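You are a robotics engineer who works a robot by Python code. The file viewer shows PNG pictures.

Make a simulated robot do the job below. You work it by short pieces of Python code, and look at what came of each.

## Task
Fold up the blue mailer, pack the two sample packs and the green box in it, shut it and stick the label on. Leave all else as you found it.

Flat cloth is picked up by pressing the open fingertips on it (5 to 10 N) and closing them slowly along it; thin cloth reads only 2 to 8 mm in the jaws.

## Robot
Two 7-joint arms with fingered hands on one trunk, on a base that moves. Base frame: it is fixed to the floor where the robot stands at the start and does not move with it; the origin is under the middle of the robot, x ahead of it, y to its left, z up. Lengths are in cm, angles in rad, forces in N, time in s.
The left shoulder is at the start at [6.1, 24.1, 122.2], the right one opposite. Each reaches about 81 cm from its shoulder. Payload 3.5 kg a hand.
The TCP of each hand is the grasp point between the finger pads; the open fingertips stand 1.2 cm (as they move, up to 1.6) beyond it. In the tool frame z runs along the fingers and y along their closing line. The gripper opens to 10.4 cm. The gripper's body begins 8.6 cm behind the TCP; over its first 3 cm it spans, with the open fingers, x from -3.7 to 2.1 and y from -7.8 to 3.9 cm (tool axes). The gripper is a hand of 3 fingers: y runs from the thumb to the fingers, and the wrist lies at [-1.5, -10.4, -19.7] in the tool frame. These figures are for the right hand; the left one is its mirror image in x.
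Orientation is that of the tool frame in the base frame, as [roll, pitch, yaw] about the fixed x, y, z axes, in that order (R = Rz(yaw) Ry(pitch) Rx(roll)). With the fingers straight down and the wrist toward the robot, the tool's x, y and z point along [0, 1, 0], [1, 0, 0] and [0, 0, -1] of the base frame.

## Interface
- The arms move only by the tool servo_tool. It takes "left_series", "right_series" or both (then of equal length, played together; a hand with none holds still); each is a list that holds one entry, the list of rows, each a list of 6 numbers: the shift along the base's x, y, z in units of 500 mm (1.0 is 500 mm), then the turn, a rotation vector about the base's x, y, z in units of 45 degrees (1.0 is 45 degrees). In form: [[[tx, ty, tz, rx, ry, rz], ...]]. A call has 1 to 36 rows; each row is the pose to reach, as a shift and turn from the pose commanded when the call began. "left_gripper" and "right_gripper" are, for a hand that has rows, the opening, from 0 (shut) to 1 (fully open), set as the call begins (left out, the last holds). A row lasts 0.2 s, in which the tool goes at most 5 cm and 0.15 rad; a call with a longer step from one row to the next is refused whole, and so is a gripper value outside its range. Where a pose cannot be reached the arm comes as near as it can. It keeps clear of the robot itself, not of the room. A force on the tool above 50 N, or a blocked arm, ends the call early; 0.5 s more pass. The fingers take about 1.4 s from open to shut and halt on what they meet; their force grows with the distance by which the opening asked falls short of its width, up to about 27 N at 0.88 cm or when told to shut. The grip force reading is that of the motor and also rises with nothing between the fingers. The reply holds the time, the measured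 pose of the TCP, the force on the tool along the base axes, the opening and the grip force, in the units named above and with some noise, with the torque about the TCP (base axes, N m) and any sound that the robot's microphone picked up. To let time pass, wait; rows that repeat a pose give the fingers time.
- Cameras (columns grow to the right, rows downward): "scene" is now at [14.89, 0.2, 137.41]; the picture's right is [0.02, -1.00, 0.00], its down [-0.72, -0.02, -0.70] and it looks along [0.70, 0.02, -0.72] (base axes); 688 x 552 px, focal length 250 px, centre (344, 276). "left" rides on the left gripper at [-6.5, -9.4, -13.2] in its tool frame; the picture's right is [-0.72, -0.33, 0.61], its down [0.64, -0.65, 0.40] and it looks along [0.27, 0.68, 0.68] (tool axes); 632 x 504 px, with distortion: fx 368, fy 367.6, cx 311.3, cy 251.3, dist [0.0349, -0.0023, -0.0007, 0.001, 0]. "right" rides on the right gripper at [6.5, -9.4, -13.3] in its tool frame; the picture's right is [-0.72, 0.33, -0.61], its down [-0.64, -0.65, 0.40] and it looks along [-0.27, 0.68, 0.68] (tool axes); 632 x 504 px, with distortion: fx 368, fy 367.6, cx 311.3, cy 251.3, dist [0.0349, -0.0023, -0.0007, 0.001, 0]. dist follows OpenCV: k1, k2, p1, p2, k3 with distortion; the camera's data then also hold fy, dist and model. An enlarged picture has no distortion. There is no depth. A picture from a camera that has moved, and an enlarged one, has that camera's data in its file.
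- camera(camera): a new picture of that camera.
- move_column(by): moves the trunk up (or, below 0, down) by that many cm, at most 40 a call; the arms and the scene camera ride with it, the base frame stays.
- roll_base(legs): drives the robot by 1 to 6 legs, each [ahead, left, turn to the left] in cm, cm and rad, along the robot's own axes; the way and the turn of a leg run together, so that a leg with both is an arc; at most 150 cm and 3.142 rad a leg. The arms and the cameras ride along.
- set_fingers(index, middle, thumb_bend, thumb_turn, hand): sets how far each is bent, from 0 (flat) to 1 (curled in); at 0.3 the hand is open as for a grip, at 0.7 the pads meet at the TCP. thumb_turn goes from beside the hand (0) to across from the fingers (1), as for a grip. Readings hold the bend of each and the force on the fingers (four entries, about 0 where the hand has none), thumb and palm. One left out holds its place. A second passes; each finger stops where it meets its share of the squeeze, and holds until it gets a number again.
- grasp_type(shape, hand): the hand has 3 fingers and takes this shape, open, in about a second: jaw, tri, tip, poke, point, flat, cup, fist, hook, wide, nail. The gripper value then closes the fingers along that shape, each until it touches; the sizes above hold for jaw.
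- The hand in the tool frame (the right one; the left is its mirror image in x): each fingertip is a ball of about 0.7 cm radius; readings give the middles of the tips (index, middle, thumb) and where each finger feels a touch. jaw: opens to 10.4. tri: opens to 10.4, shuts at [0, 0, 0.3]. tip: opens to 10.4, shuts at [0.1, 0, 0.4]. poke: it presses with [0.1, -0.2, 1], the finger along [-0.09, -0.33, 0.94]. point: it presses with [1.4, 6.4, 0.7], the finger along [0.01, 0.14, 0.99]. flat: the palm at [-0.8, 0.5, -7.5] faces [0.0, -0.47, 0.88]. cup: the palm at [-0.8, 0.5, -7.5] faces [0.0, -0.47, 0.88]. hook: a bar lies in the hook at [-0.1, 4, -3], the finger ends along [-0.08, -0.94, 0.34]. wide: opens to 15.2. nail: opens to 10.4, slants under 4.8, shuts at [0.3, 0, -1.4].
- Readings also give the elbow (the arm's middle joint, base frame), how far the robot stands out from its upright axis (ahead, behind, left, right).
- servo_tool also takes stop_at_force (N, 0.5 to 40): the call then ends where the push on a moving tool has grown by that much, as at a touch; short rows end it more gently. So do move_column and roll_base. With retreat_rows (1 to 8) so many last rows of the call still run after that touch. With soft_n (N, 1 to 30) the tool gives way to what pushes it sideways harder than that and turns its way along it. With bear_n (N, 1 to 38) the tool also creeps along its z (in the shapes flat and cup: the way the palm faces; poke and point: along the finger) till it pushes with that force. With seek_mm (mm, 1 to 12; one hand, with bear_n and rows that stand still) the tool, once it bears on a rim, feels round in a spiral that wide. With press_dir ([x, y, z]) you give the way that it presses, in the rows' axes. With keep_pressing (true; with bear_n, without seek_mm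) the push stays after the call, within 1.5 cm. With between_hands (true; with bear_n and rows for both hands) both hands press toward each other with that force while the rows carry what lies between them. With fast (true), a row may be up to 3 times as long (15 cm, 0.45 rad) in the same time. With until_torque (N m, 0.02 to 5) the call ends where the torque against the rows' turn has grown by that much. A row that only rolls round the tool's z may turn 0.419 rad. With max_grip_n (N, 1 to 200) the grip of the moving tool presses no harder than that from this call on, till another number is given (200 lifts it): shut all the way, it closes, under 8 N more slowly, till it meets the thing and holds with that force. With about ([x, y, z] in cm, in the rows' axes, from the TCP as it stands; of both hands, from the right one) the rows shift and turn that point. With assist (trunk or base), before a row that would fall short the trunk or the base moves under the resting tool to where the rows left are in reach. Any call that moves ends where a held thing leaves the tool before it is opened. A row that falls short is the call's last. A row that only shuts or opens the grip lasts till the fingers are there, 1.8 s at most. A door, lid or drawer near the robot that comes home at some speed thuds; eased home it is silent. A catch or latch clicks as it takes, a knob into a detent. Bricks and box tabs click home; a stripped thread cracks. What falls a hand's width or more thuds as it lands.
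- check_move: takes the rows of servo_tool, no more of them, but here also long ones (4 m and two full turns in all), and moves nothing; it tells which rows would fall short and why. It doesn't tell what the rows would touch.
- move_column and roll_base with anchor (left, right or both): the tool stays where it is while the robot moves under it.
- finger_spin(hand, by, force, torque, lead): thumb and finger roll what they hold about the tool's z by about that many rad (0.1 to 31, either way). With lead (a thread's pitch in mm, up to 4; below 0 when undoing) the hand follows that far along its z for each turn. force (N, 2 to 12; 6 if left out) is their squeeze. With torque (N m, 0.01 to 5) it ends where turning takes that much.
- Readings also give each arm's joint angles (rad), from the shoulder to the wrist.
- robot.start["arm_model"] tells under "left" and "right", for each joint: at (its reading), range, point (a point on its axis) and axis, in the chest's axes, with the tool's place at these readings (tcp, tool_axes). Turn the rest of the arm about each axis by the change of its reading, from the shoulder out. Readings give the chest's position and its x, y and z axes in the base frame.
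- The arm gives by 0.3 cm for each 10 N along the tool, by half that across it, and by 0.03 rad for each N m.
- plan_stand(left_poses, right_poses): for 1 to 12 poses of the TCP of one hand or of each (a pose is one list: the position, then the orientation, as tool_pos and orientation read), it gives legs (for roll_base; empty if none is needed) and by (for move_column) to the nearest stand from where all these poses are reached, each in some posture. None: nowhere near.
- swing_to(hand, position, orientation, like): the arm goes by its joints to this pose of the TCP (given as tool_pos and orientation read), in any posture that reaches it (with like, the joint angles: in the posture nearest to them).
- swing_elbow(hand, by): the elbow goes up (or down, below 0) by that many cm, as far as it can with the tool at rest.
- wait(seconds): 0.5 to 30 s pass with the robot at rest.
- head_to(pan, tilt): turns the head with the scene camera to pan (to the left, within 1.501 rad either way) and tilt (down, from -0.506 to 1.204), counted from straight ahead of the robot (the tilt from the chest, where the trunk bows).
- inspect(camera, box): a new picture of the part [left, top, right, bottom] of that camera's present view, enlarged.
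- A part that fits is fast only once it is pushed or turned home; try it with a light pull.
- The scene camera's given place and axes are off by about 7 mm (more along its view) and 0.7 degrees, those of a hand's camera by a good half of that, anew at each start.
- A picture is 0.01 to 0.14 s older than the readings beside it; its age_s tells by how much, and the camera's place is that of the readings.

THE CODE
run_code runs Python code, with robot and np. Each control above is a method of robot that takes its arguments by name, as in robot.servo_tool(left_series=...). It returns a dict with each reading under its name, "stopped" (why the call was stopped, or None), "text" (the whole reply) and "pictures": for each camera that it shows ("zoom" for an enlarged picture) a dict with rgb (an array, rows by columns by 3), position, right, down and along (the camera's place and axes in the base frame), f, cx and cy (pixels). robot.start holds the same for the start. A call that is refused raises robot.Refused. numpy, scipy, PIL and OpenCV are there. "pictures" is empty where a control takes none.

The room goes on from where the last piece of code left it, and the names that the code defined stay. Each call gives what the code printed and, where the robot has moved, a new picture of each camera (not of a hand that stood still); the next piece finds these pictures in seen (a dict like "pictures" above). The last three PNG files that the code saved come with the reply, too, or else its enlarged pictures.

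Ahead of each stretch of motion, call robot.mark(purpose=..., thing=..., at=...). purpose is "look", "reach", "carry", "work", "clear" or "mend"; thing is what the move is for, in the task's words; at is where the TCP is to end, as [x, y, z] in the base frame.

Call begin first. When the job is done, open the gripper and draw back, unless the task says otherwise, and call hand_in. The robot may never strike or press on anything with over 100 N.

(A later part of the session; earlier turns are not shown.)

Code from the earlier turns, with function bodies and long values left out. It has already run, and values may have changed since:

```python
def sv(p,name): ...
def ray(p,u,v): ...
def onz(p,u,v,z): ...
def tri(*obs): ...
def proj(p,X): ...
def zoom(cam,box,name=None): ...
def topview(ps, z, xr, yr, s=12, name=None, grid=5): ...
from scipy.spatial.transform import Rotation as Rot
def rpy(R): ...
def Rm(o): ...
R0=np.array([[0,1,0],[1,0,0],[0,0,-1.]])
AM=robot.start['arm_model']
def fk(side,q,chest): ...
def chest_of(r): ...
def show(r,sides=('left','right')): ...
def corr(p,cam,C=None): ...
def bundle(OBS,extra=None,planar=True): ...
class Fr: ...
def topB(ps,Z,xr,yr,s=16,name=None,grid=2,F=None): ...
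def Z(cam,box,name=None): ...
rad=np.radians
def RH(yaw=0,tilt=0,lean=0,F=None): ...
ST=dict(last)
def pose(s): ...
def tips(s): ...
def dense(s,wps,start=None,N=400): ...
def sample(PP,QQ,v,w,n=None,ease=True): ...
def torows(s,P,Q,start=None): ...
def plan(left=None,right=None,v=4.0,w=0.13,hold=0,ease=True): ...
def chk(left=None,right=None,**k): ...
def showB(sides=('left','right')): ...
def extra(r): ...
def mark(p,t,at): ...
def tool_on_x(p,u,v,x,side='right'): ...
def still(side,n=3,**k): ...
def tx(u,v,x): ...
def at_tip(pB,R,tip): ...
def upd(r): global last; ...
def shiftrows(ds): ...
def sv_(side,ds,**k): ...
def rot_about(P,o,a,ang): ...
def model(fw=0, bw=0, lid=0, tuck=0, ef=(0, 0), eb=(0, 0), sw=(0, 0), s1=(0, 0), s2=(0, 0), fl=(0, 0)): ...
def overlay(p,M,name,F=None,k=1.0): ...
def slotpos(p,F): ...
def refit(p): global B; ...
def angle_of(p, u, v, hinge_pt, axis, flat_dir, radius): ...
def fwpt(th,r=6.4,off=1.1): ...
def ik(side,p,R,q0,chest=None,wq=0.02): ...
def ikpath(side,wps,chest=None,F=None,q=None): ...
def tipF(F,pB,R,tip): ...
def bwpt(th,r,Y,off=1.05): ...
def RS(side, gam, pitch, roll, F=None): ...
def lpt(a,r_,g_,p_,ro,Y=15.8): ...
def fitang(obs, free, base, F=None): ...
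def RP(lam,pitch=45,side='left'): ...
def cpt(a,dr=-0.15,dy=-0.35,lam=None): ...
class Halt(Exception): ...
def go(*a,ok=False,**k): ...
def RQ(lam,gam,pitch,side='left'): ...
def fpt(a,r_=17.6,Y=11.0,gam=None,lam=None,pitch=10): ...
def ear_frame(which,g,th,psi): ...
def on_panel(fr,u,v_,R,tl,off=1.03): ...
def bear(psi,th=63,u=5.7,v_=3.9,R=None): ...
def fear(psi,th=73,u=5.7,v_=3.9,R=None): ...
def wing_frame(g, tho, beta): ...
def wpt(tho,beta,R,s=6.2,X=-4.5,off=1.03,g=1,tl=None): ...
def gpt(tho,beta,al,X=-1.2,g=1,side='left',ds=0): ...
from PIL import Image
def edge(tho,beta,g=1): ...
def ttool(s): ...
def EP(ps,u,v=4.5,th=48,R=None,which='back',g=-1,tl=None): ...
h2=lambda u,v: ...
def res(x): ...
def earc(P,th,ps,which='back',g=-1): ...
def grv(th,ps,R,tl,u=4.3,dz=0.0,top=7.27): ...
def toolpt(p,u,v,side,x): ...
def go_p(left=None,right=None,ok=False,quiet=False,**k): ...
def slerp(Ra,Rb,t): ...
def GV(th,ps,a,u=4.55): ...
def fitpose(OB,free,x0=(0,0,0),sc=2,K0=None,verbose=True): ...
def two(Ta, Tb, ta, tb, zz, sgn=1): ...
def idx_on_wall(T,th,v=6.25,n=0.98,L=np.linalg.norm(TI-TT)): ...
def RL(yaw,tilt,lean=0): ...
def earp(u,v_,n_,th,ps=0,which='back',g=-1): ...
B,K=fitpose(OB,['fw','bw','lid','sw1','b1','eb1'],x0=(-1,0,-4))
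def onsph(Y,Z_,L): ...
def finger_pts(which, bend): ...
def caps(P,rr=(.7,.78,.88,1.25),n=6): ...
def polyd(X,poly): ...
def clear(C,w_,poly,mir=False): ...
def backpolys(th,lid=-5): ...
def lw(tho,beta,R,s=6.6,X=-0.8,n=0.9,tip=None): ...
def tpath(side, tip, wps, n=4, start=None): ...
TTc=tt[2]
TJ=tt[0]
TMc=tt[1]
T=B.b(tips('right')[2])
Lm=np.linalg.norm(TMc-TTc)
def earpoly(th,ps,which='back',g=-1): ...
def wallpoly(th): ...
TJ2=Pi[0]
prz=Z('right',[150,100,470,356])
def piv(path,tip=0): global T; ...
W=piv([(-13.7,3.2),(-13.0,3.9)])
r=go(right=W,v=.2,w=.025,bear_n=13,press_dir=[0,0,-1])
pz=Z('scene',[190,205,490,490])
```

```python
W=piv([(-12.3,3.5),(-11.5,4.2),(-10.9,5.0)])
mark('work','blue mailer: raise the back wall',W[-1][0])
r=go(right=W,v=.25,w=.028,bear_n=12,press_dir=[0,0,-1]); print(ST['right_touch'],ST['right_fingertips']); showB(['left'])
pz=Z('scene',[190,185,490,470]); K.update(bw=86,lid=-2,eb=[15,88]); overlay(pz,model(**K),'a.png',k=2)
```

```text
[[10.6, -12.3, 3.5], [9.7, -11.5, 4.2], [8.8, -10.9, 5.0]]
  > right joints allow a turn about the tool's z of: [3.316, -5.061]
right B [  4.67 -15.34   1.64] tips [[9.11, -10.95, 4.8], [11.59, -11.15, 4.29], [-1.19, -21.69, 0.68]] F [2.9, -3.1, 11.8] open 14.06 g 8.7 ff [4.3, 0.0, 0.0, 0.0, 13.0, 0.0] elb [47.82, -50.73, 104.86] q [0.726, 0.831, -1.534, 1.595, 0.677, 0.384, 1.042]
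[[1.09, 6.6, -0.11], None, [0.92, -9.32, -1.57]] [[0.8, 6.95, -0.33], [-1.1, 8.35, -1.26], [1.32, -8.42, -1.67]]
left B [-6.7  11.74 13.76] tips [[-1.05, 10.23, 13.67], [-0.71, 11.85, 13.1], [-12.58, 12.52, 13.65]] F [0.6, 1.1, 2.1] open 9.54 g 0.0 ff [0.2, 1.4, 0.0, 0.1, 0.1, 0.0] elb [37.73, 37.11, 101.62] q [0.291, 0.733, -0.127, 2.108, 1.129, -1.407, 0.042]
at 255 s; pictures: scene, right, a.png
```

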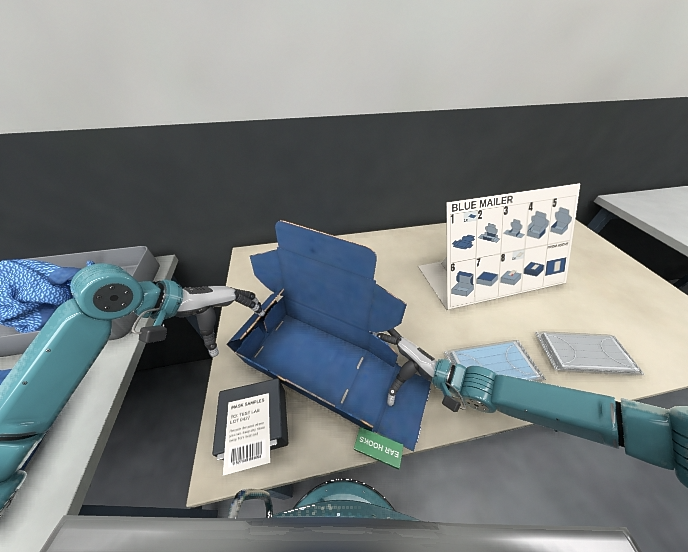

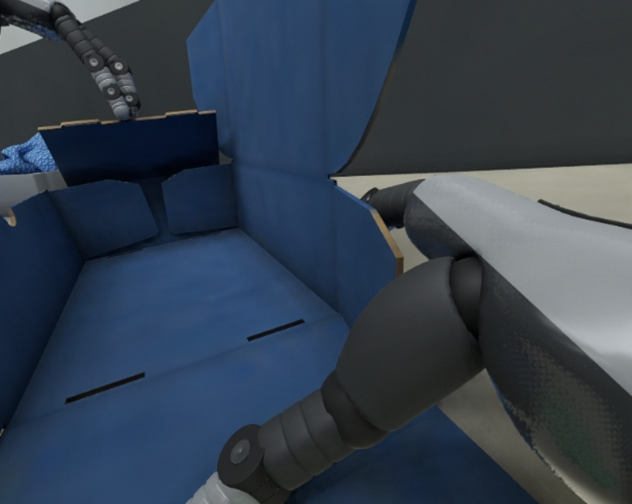

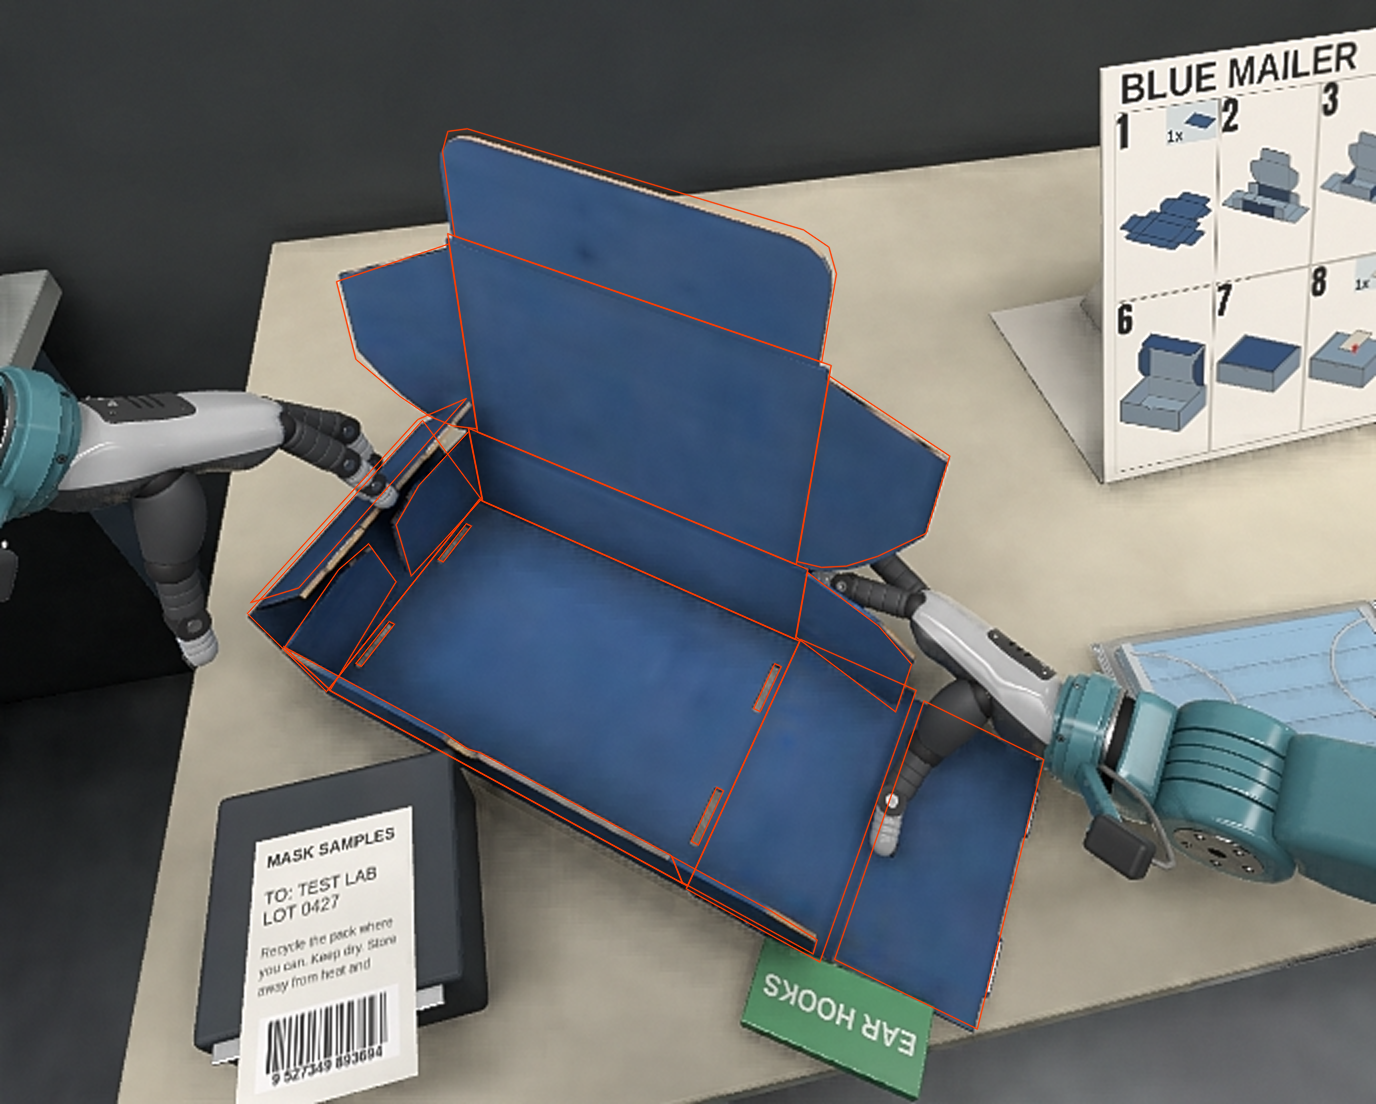

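```python
def RY(yaw,lean=0,g=1): return B.R@Rot.from_euler('x',-g*rad(lean)).as_matrix()@Rot.from_euler('z',rad(yaw)).as_matrix()@R0
tl=ttool('left'); print(tl.round(2)); TLm=np.array([[-0.6,5.7,0.35],tl[1]])
def lpose(tho,beta,R,sm,X=-0.7,g=1,TT_=None,off=0.95):
    TT_=TLm if TT_ is None else TT_
    o,e,v,n=wing_frame(g,tho,beta); d=(TT_[0]-TT_[1])@R.T@B.R
    si=sm+d@e; need=off if si<7.52 else 0.25+np.sqrt(max(.49-(si-7.52)**2,0))
    nm=max(off,need-d@n) if si<8.2 else off
    return at_tip(o+sm*e+X*v+nm*n,R,TT_[1])
SCH=[(64,72,-8,15,6.6),(68,77,-22,14,6.5),(73,82,-40,11,6.35),(78,87,-58,8,6.2),(83,92,-75,4,6.1),(87,98,-90,0,6.0)]
WL=[lpose(a,b,RY(y,l),s_) for a,b,y,l,s_ in SCH]
for w_ in WL: print(np.round([B.b(w_[0]+w_[1]@x) for x in tl],1).tolist())
print(B.b(pose('left')[0]),B.b(WL[0][0]))
WD=[lpose(89,116,RY(-90),5.8),lpose(90,136,RY(-90),5.7)]
for w_ in WD: print(B.b(w_[0]),np.round([B.b(w_[0]+w_[1]@x) for x in tl],1).tolist())
ikpath('left',WL[1:]+WD+[(B.w([-1.8,12.45,3]),RY(-90))]); print(AM['left']['range'])
chk(left=WL[1:]+WD,v=1.5,w=.1)
```

```text
[[-0.64  5.81  0.28]
 [ 1.1   5.91  0.41]
 [-0.03 -5.93  0.11]]
[[-1.0, 10.7, 13.9], [-0.7, 12.3, 13.3], [-12.6, 12.9, 13.5]]
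[[-1.4, 9.4, 13.2], [-0.7, 10.9, 12.7], [-12.1, 14.2, 12.2]]
[[-1.9, 8.3, 12.2], [-0.7, 9.5, 11.8], [-10.5, 16.2, 10.9]]
[[-2.2, 7.4, 11.0], [-0.7, 8.3, 10.8], [-7.9, 17.6, 9.8]]
[[-2.4, 6.9, 9.9], [-0.7, 7.3, 9.8], [-4.9, 18.4, 9.3]]
[[-2.4, 6.7, 8.8], [-0.7, 6.6, 8.7], [-1.8, 18.4, 9.0]]
[-6.7  11.74 13.76] [-6.71 12.12 13.77]
[-1.8  12.53  7.05] [[-2.4, 6.7, 6.8], [-0.7, 6.6, 6.6], [-1.8, 18.5, 6.9]]
[-1.8  13.29  5.14] [[-2.4, 7.5, 4.9], [-0.7, 7.4, 4.7], [-1.8, 19.2, 5.0]]
tcp [-6.6 12.1 12.8] err 0.0 0 q [ 0.29  0.73 -0.11  2.01  1.28 -1.37 -0.29] elb [-42.  19.  21.] wr [-16.  22.  31.] d 36
tcp [-5.9 12.5 11.7] err 0.0 0 q [ 0.39  0.7  -0.18  1.86  1.4  -1.45 -0.66] elb [-39.  19.  21.] wr [-13.  24.  30.] d 39
tcp [-4.8 12.7 10.6] err 0.0 0 q [ 0.54  0.65 -0.29  1.68  1.46 -1.58 -0.99] elb [-36.  19.  22.] wr [-9. 25. 29.] d 43
tcp [-3.3 12.7  9.8] err 0.0 0 q [ 0.69  0.58 -0.41  1.52  1.45 -1.71 -1.26] elb [-31.  19.  23.] wr [-5. 25. 29.] d 46
tcp [-1.8 12.5  9.1] err 0.0 0 q [ 0.83  0.51 -0.54  1.37  1.4  -1.82 -1.49] elb [-28.  19.  24.] wr [-0. 23. 29.] d 49
tcp [-1.8 12.5  7.1] err 0.0 0 q [ 0.81  0.5  -0.55  1.33  1.38 -1.78 -1.54] elb [-28.  18.  24.] wr [-0. 23. 27.] d 49
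tcp [-1.8 13.3  5.1] err 0.0 0 q [ 0.8   0.49 -0.56  1.26  1.36 -1.75 -1.6 ] elb [-28.  18.  24.] wr [-0. 24. 25.] d 50
tcp [-1.8 12.4  3. ] err 0.0 0 q [ 0.77  0.47 -0.58  1.24  1.34 -1.71 -1.63] elb [-28.  17.  23.] wr [-0. 23. 23.] d 51
[[-1.15192, 2.96706], [-0.40143, 2.56563], [-2.56563, 2.56563], [0.03491, 2.51327], [-2.86234, 2.86234], [-2.00713, 2.00713], [-3.00197, 3.00197]]
19 rows: every row is in reach
left fingertips at the last pose, as now bent (base frame): [[69.4, 11.6, 85.0], [70.9, 10.9, 84.9], [74.5, 22.2, 85.2]]
at 257 s; pictures: scene
```

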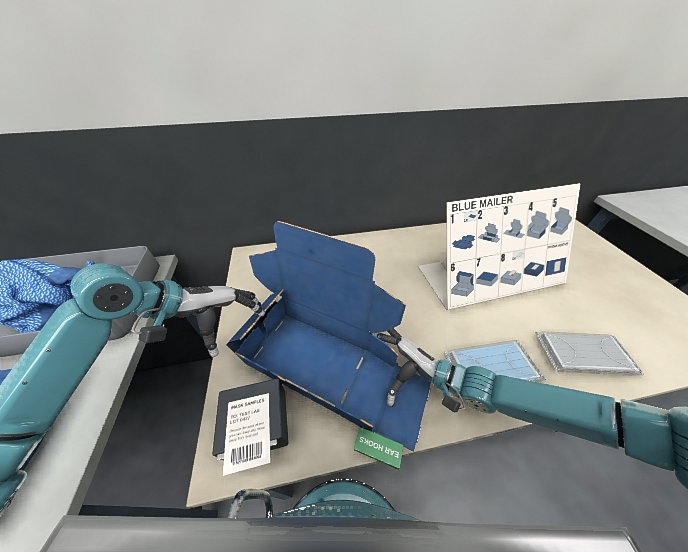

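```python
mark('work','blue mailer: roll the left inner wall over the ears',WL[3][0])
r=go(left=WL[1:4],v=1.2,w=.1); print(ST['left_touch']); showB(['right'])
K.update(sw=[0,78],s1=[0,43.5],s2=[0,43.5])
pz=Z('scene',[190,225,430,417]); overlay(pz,model(**K),'a.png',k=1.5)
prz=Z('right',[0,50,300,290]); overlay(prz,model(**K),'b.png',k=1.5)
```

```text
> left joints allow a turn about the tool's z of: [2.443, -2.094]
left B [-4.73 12.75 10.59] tips [[-2.21, 7.49, 11.02], [-0.68, 8.29, 10.77], [-7.88, 17.71, 9.81]] F [0.2, -0.3, 0.4] open 9.53 g 0.0 ff [0.0, 1.0, 0.1, 0.0, 0.1, 0.0] elb [43.57, 36.09, 102.68] q [0.56, 0.677, -0.332, 1.665, 1.489, -1.552, -0.997]
[None, [0.72, 6.21, 1.2], None]
right B [  4.55 -15.17   1.66] tips [[8.64, -10.77, 4.98], [11.47, -10.99, 4.35], [-1.39, -21.58, 0.72]] F [2.8, -2.2, 12.0] open 13.89 g 8.1 ff [3.1, 0.0, 0.0, 0.0, 13.2, 0.0] elb [47.77, -50.73, 105.01] q [0.724, 0.829, -1.531, 1.595, 0.677, 0.386, 1.037]
at 261 s; pictures: scene, left, a.png, b.png
```

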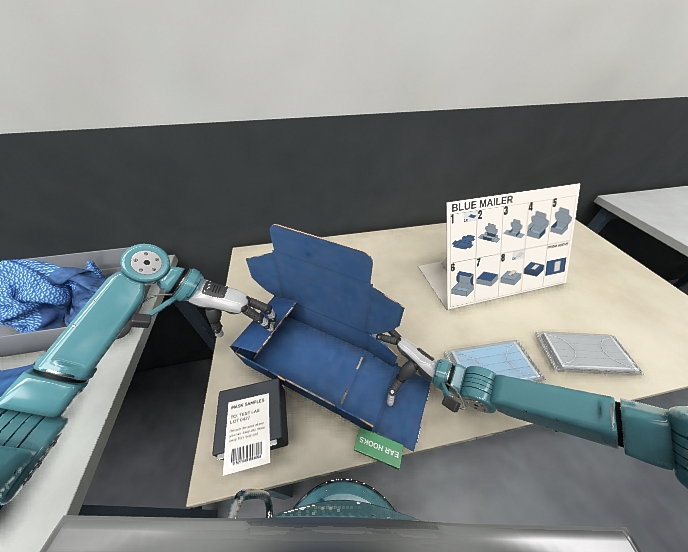

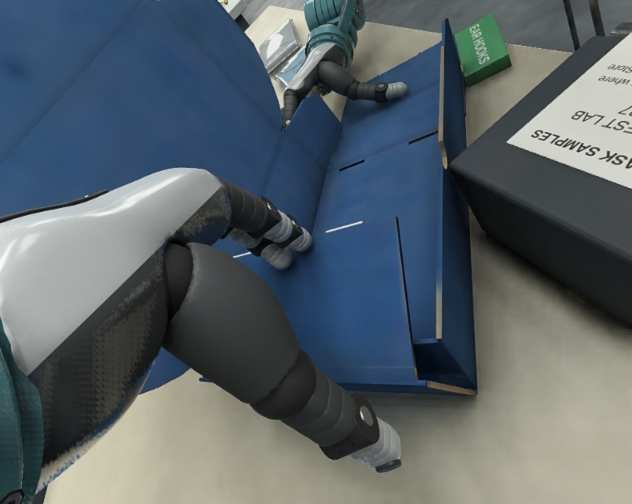

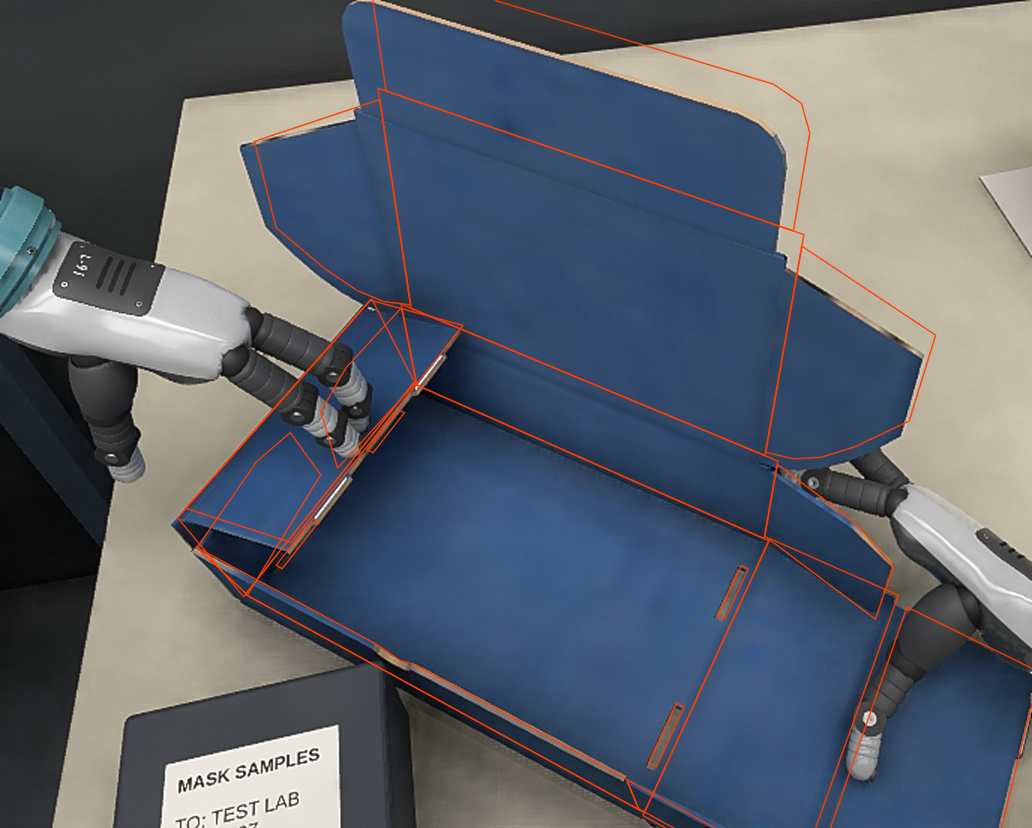

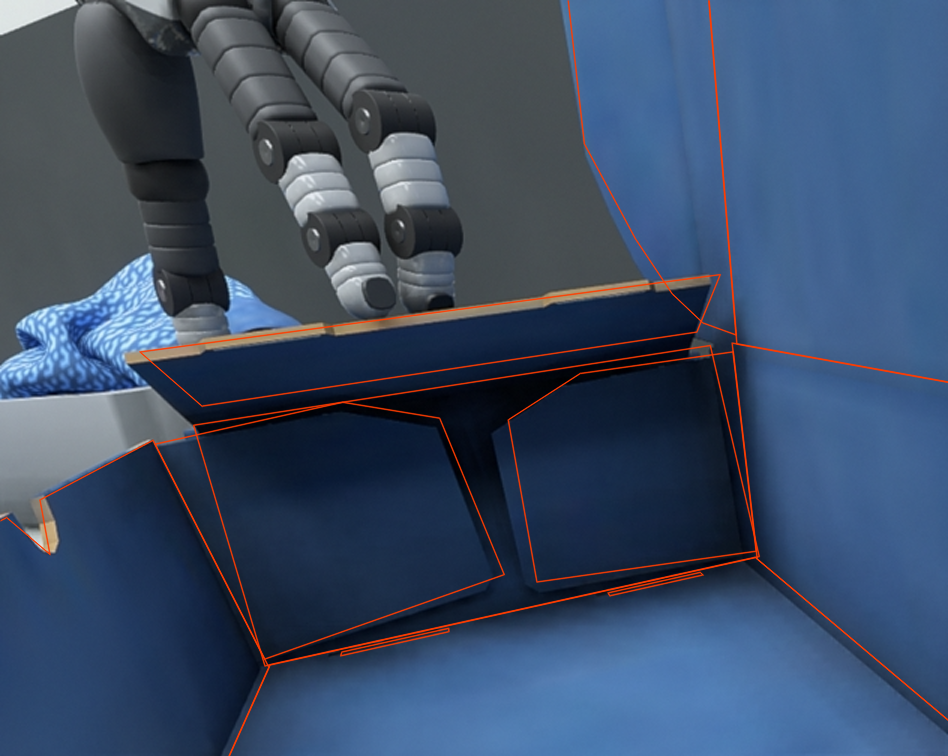

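```python
mark('work','blue mailer: roll the left inner wall down over the ears',WD[1][0])
r=go(left=WL[4:]+WD,v=1.2,w=.1,stop_at_force=6,ok=True); print(ST['left_touch']); showB(['right'])
K.update(bw=90,sw=[0,90],s1=[0,68],s2=[0,68])
pz=Z('scene',[190,225,430,417]); overlay(pz,model(**K),'a.png',k=1.5)
prz=Z('right',[0,80,300,320]); overlay(prz,model(**K),'b.png',k=1.5)
```

```text
> left joints allow a turn about the tool's z of: [1.745, -3.491]
left B [-1.78 13.29  4.97] tips [[-2.32, 7.45, 4.8], [-0.68, 7.38, 4.58], [-1.81, 19.22, 4.84]] F [-1.3, -2.6, 2.8] open 9.53 g 0.1 ff [0.5, 2.1, 0.0, 0.0, 0.1, 0.0] elb [50.13, 31.09, 104.39] q [0.817, 0.511, -0.599, 1.246, 1.398, -1.73, -1.607]
[[-0.55, 5.5, 0.82], [1.16, 5.62, 0.82], None]
right B [  4.49 -15.13   1.75] tips [[8.98, -10.58, 5.26], [11.37, -10.93, 4.5], [-1.41, -21.57, 0.74]] F [2.0, -1.8, 13.4] open 14.24 g 7.0 ff [1.7, 0.1, 0.0, 0.1, 12.2, 0.0] elb [47.77, -50.73, 105.01] q [0.728, 0.827, -1.534, 1.593, 0.67, 0.391, 1.038]
at 265 s; pictures: scene, right, left, a.png, b.png
```

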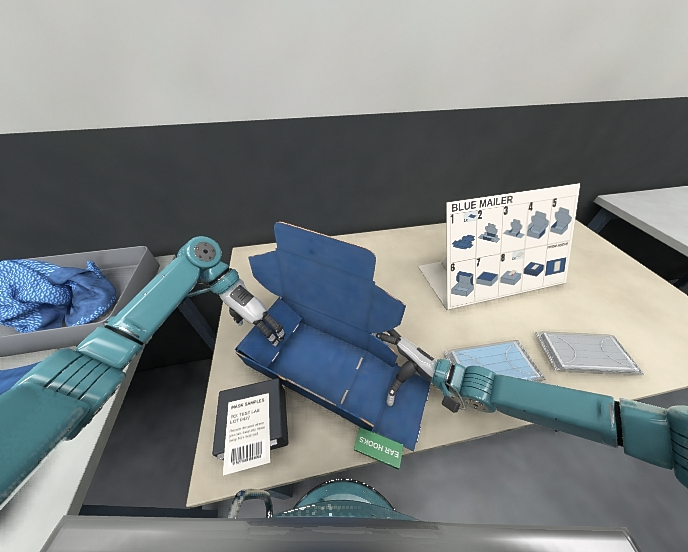

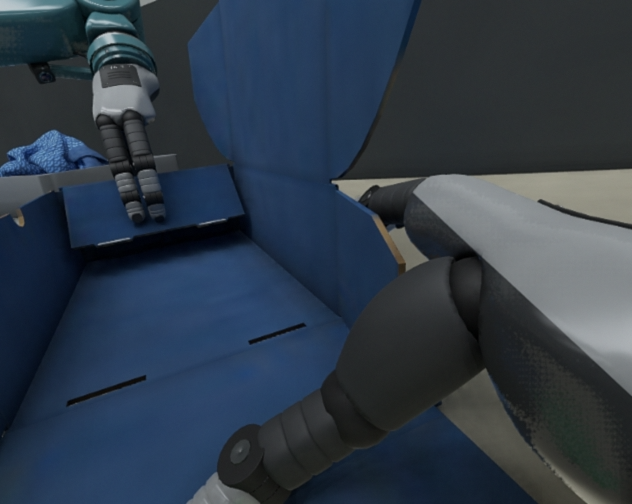

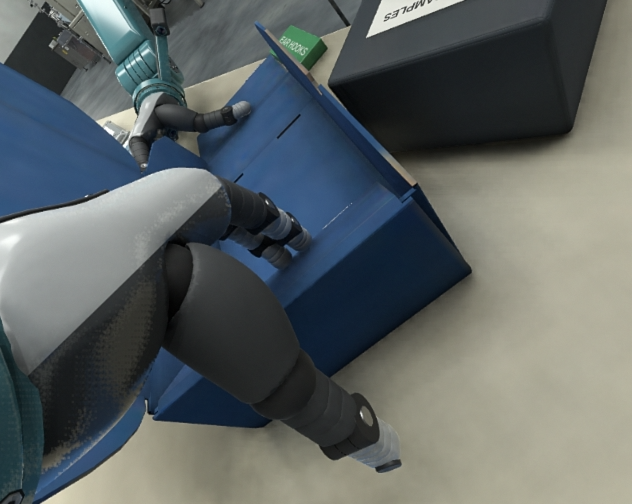

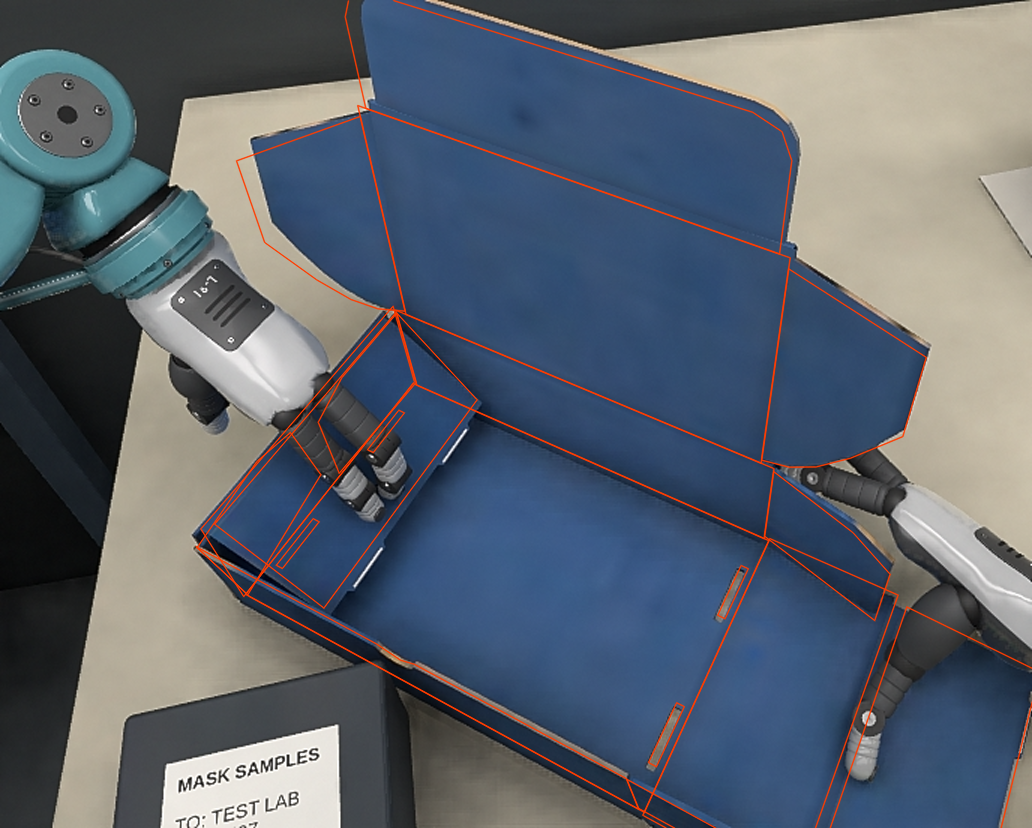

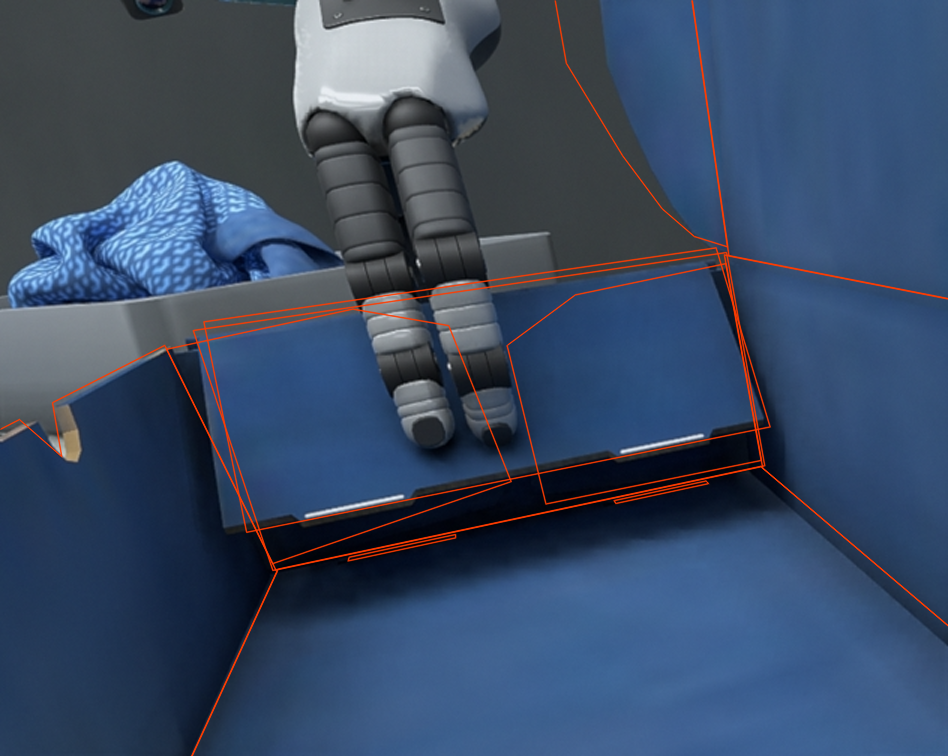

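```python
p0,Rr=pose('left'); a=B.b(p0)
L=[(B.w([a[0],y_,z_]),RY(-90)) for y_,z_ in((13.15,4.65),(12.95,4.2),(12.75,3.8),(12.6,3.55),(12.5,3.45),(12.5,3.45),(12.5,3.45),(12.5,3.45),(12.5,3.45))]
mark('work','blue mailer: press the left inner wall out against the ears',L[-1][0])
r=go_p(left=L,left_gripper=0.0,max_grip_n=15,ok=True); print(ST['left_touch'],ST['left_fingertips']); showB(['right'])
K.update(s1=[0,90],s2=[0,90])
pz=Z('scene',[190,225,430,417]); overlay(pz,model(**K),'a.png',k=1.5)
prz=Z('right',[20,120,260,312]); Image.fromarray(prz['rgb']).resize((1264,1008),Image.BICUBIC).save('b.png')
```

```text
> left joints allow a turn about the tool's z of: [1.745, -3.142]
left B [-1.88 12.33  3.53] tips [[-2.48, 6.78, 3.2], [-0.77, 6.42, 3.13], [-1.93, 14.81, 3.19]] F [-1.1, -0.4, 1.9] open 7.01 g 0.7 ff [1.5, 0.1, 0.0, 0.0, 0.0, 0.0] elb [50.35, 30.82, 103.37] q [0.796, 0.496, -0.611, 1.241, 1.379, -1.7, -1.614]
[[-0.66, 5.1, 0.81], None, None] [[-0.61, 5.55, 0.34], [1.1, 5.91, 0.41], [-0.05, -2.48, 0.34]]
right B [  4.48 -15.12   1.75] tips [[8.98, -10.58, 5.26], [11.37, -10.92, 4.5], [-1.41, -21.56, 0.74]] F [1.0, -1.7, 12.3] open 14.23 g 6.6 ff [1.6, 0.0, 0.0, 0.0, 12.2, 0.1] elb [47.77, -50.73, 105.01] q [0.728, 0.827, -1.534, 1.593, 0.67, 0.393, 1.037]
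at 268 s; pictures: scene, left, a.png, b.png
```

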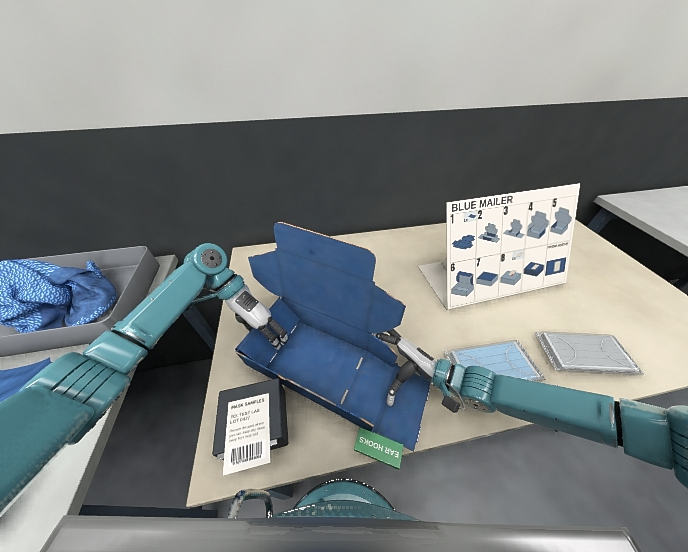

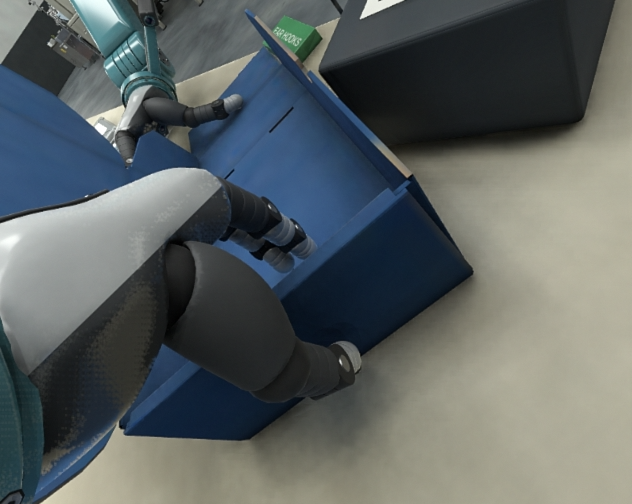

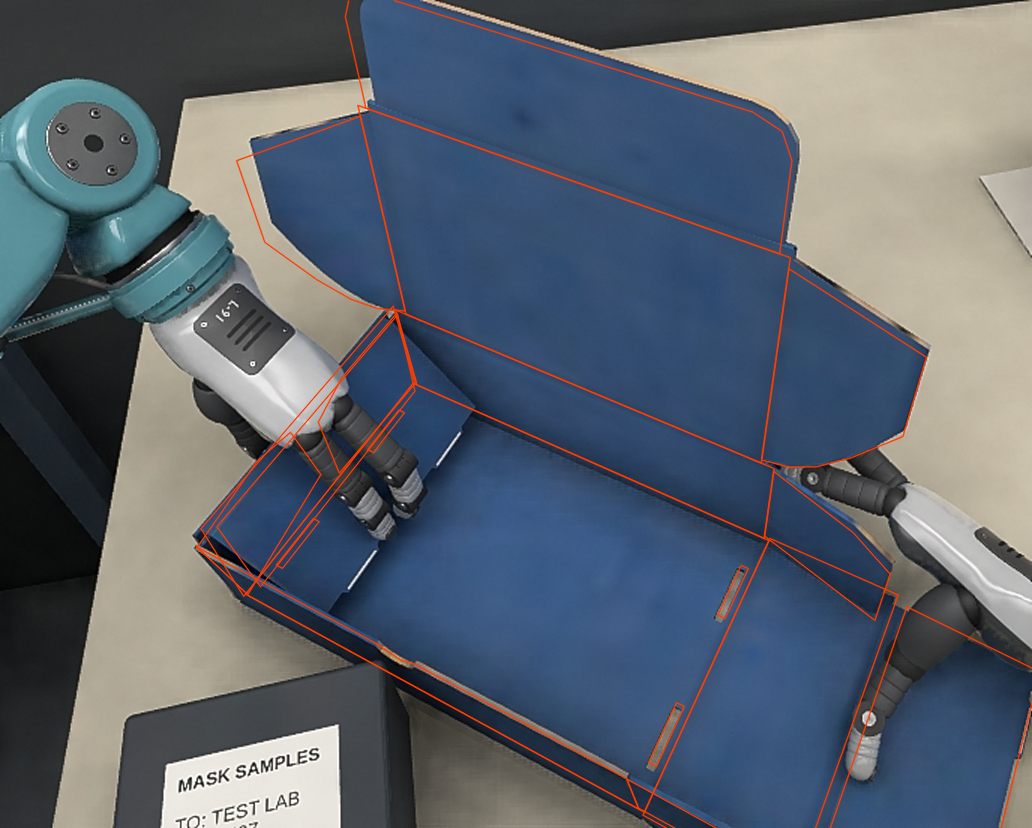

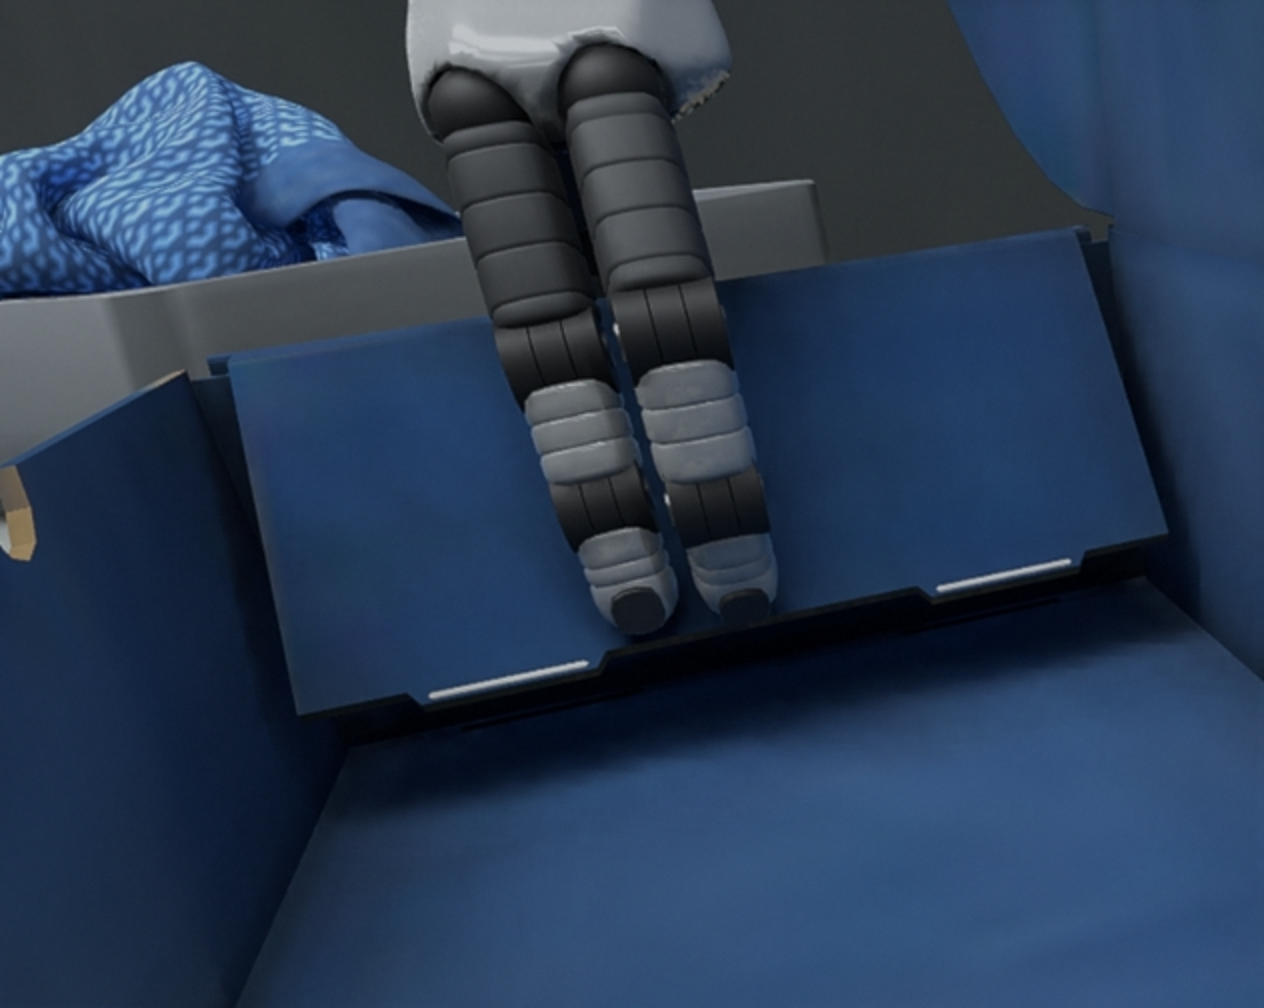

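```python
r=sv_('left',[[0,.1,.1],[0,.2,.2],[0,.25,.25]]+[[0,.25,.25]]*6); print(ST['left_fingertips']); showB(['right'])
prz=Z('right',[20,120,260,312]); Image.fromarray(prz['rgb']).resize((1264,1008),Image.BICUBIC).save('b.png')
```

```text
> left joints allow a turn about the tool's z of: [1.745, -3.316]
left B [-1.82 12.65  3.72] tips [[-2.38, 7.76, 3.2], [-0.76, 7.3, 3.27], [-1.87, 14.58, 3.57]] F [-1.1, -2.1, 0.4] open 6.38 g 5.1 ff [2.0, 0.1, 0.1, 0.0, 0.0, 0.1] elb [49.84, 30.9, 103.79] q [0.799, 0.499, -0.609, 1.239, 1.381, -1.705, -1.616]
touch [[-0.6, 4.46, 0.78], None, None]
[[-0.56, 4.89, 0.52], [1.06, 5.35, 0.45], [-0.04, -1.93, 0.15]]
right B [  4.48 -15.12   1.75] tips [[8.85, -10.63, 5.21], [11.37, -10.92, 4.5], [-1.41, -21.56, 0.74]] F [2.0, -2.1, 12.5] open 14.23 g 6.7 ff [1.6, 0.0, 0.0, 0.0, 12.3, 0.0] elb [47.77, -50.73, 105.01] q [0.726, 0.827, -1.534, 1.593, 0.67, 0.391, 1.037]
at 272 s; pictures: scene, left, b.png
```

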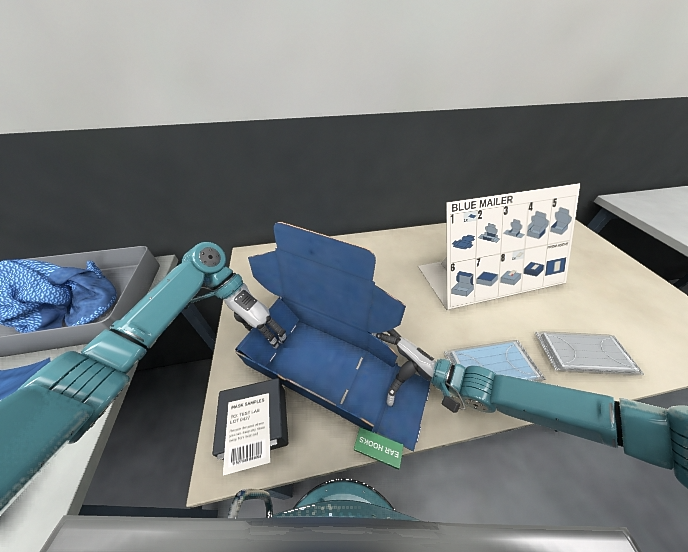

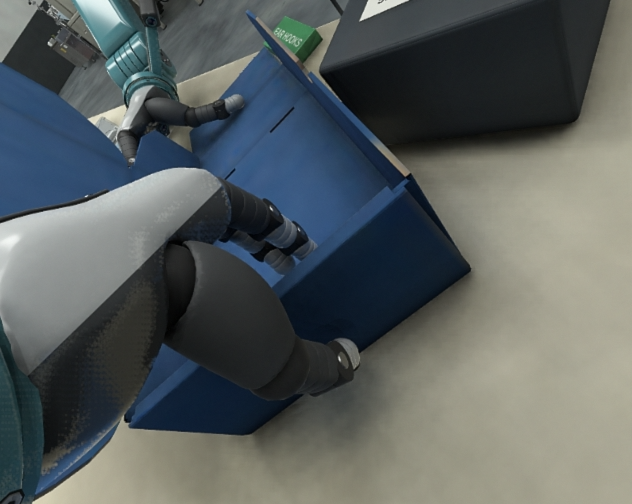

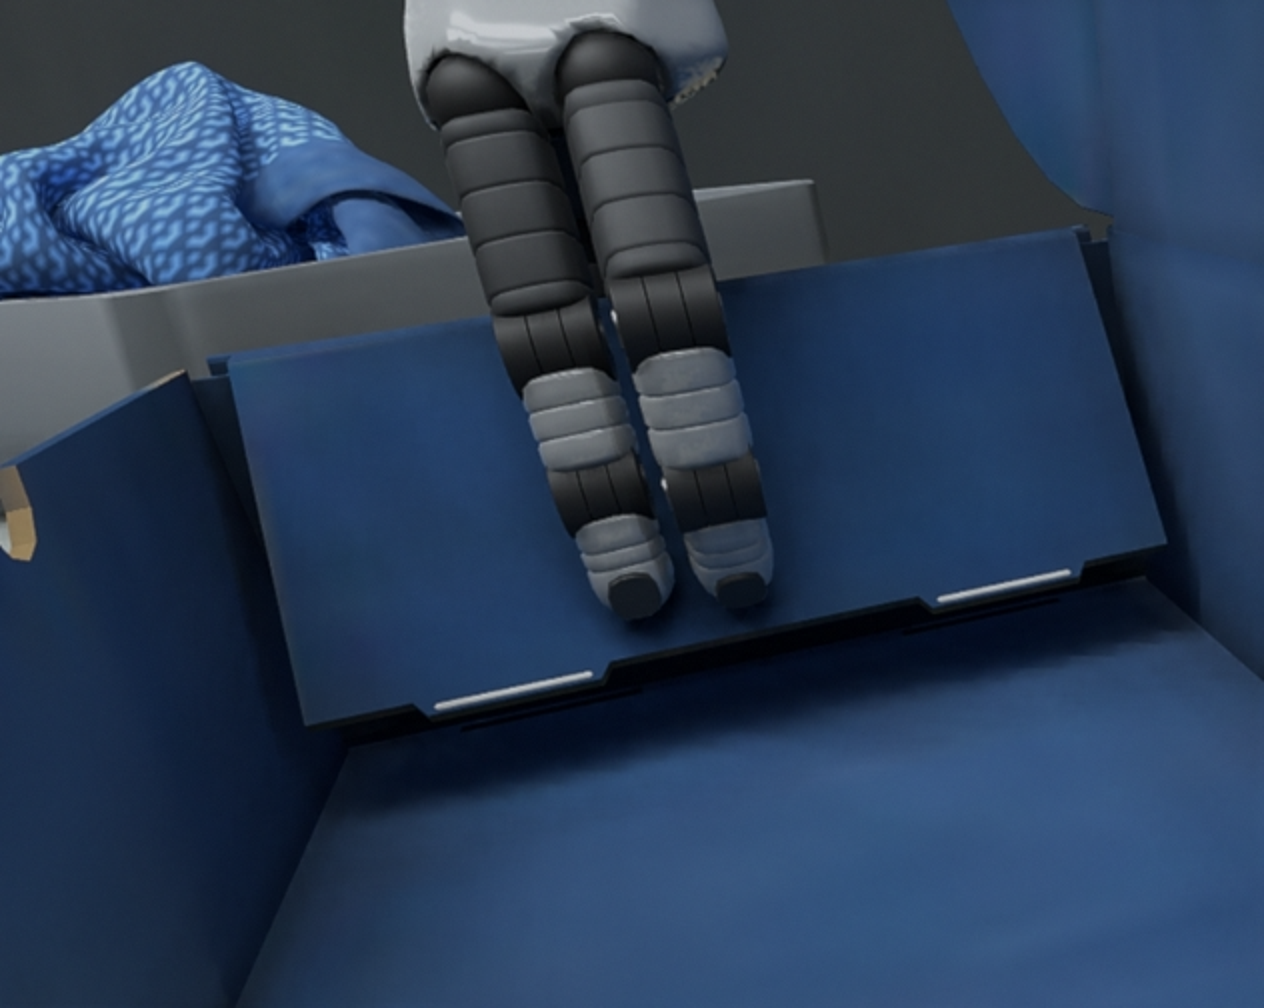

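```python
r=sv_('left',[[0,-.25,0],[0,-.5,0],[0,-.6,0]]+[[0,-.6,0]]*7,left_gripper=0.0,max_grip_n=200); print(ST['left_fingertips']); showB(['right'])
prz=Z('right',[20,120,260,312]); Image.fromarray(prz['rgb']).resize((1264,1008),Image.BICUBIC).save('b.png')
```

```text
> left joints allow a turn about the tool's z of: [1.745, -3.142]
left B [-1.74 12.16  3.77] tips [[-2.35, 7.57, 3.42], [-0.64, 7.01, 3.38], [-1.88, 14.06, 3.61]] F [0.3, -1.1, 0.0] open 5.99 g 4.9 ff [1.8, 0.1, 0.0, 0.0, 0.6, 0.0] elb [49.82, 31.18, 103.68] q [0.792, 0.497, -0.609, 1.258, 1.379, -1.702, -1.599]
touch [[-0.54, 4.03, 0.82], None, [-0.17, -1.06, 0.08]]
[[-0.61, 4.59, 0.35], [1.09, 5.15, 0.39], [-0.13, -1.9, 0.16]]
right B [  4.48 -15.12   1.75] tips [[8.85, -10.63, 5.21], [11.37, -10.92, 4.5], [-1.41, -21.56, 0.74]] F [1.4, -2.1, 12.1] open 14.22 g 6.8 ff [1.6, 0.1, 0.1, 0.2, 12.2, 0.1] elb [47.77, -50.73, 105.01] q [0.726, 0.827, -1.534, 1.593, 0.672, 0.391, 1.037]
at 277 s; pictures: scene, left, b.png
```

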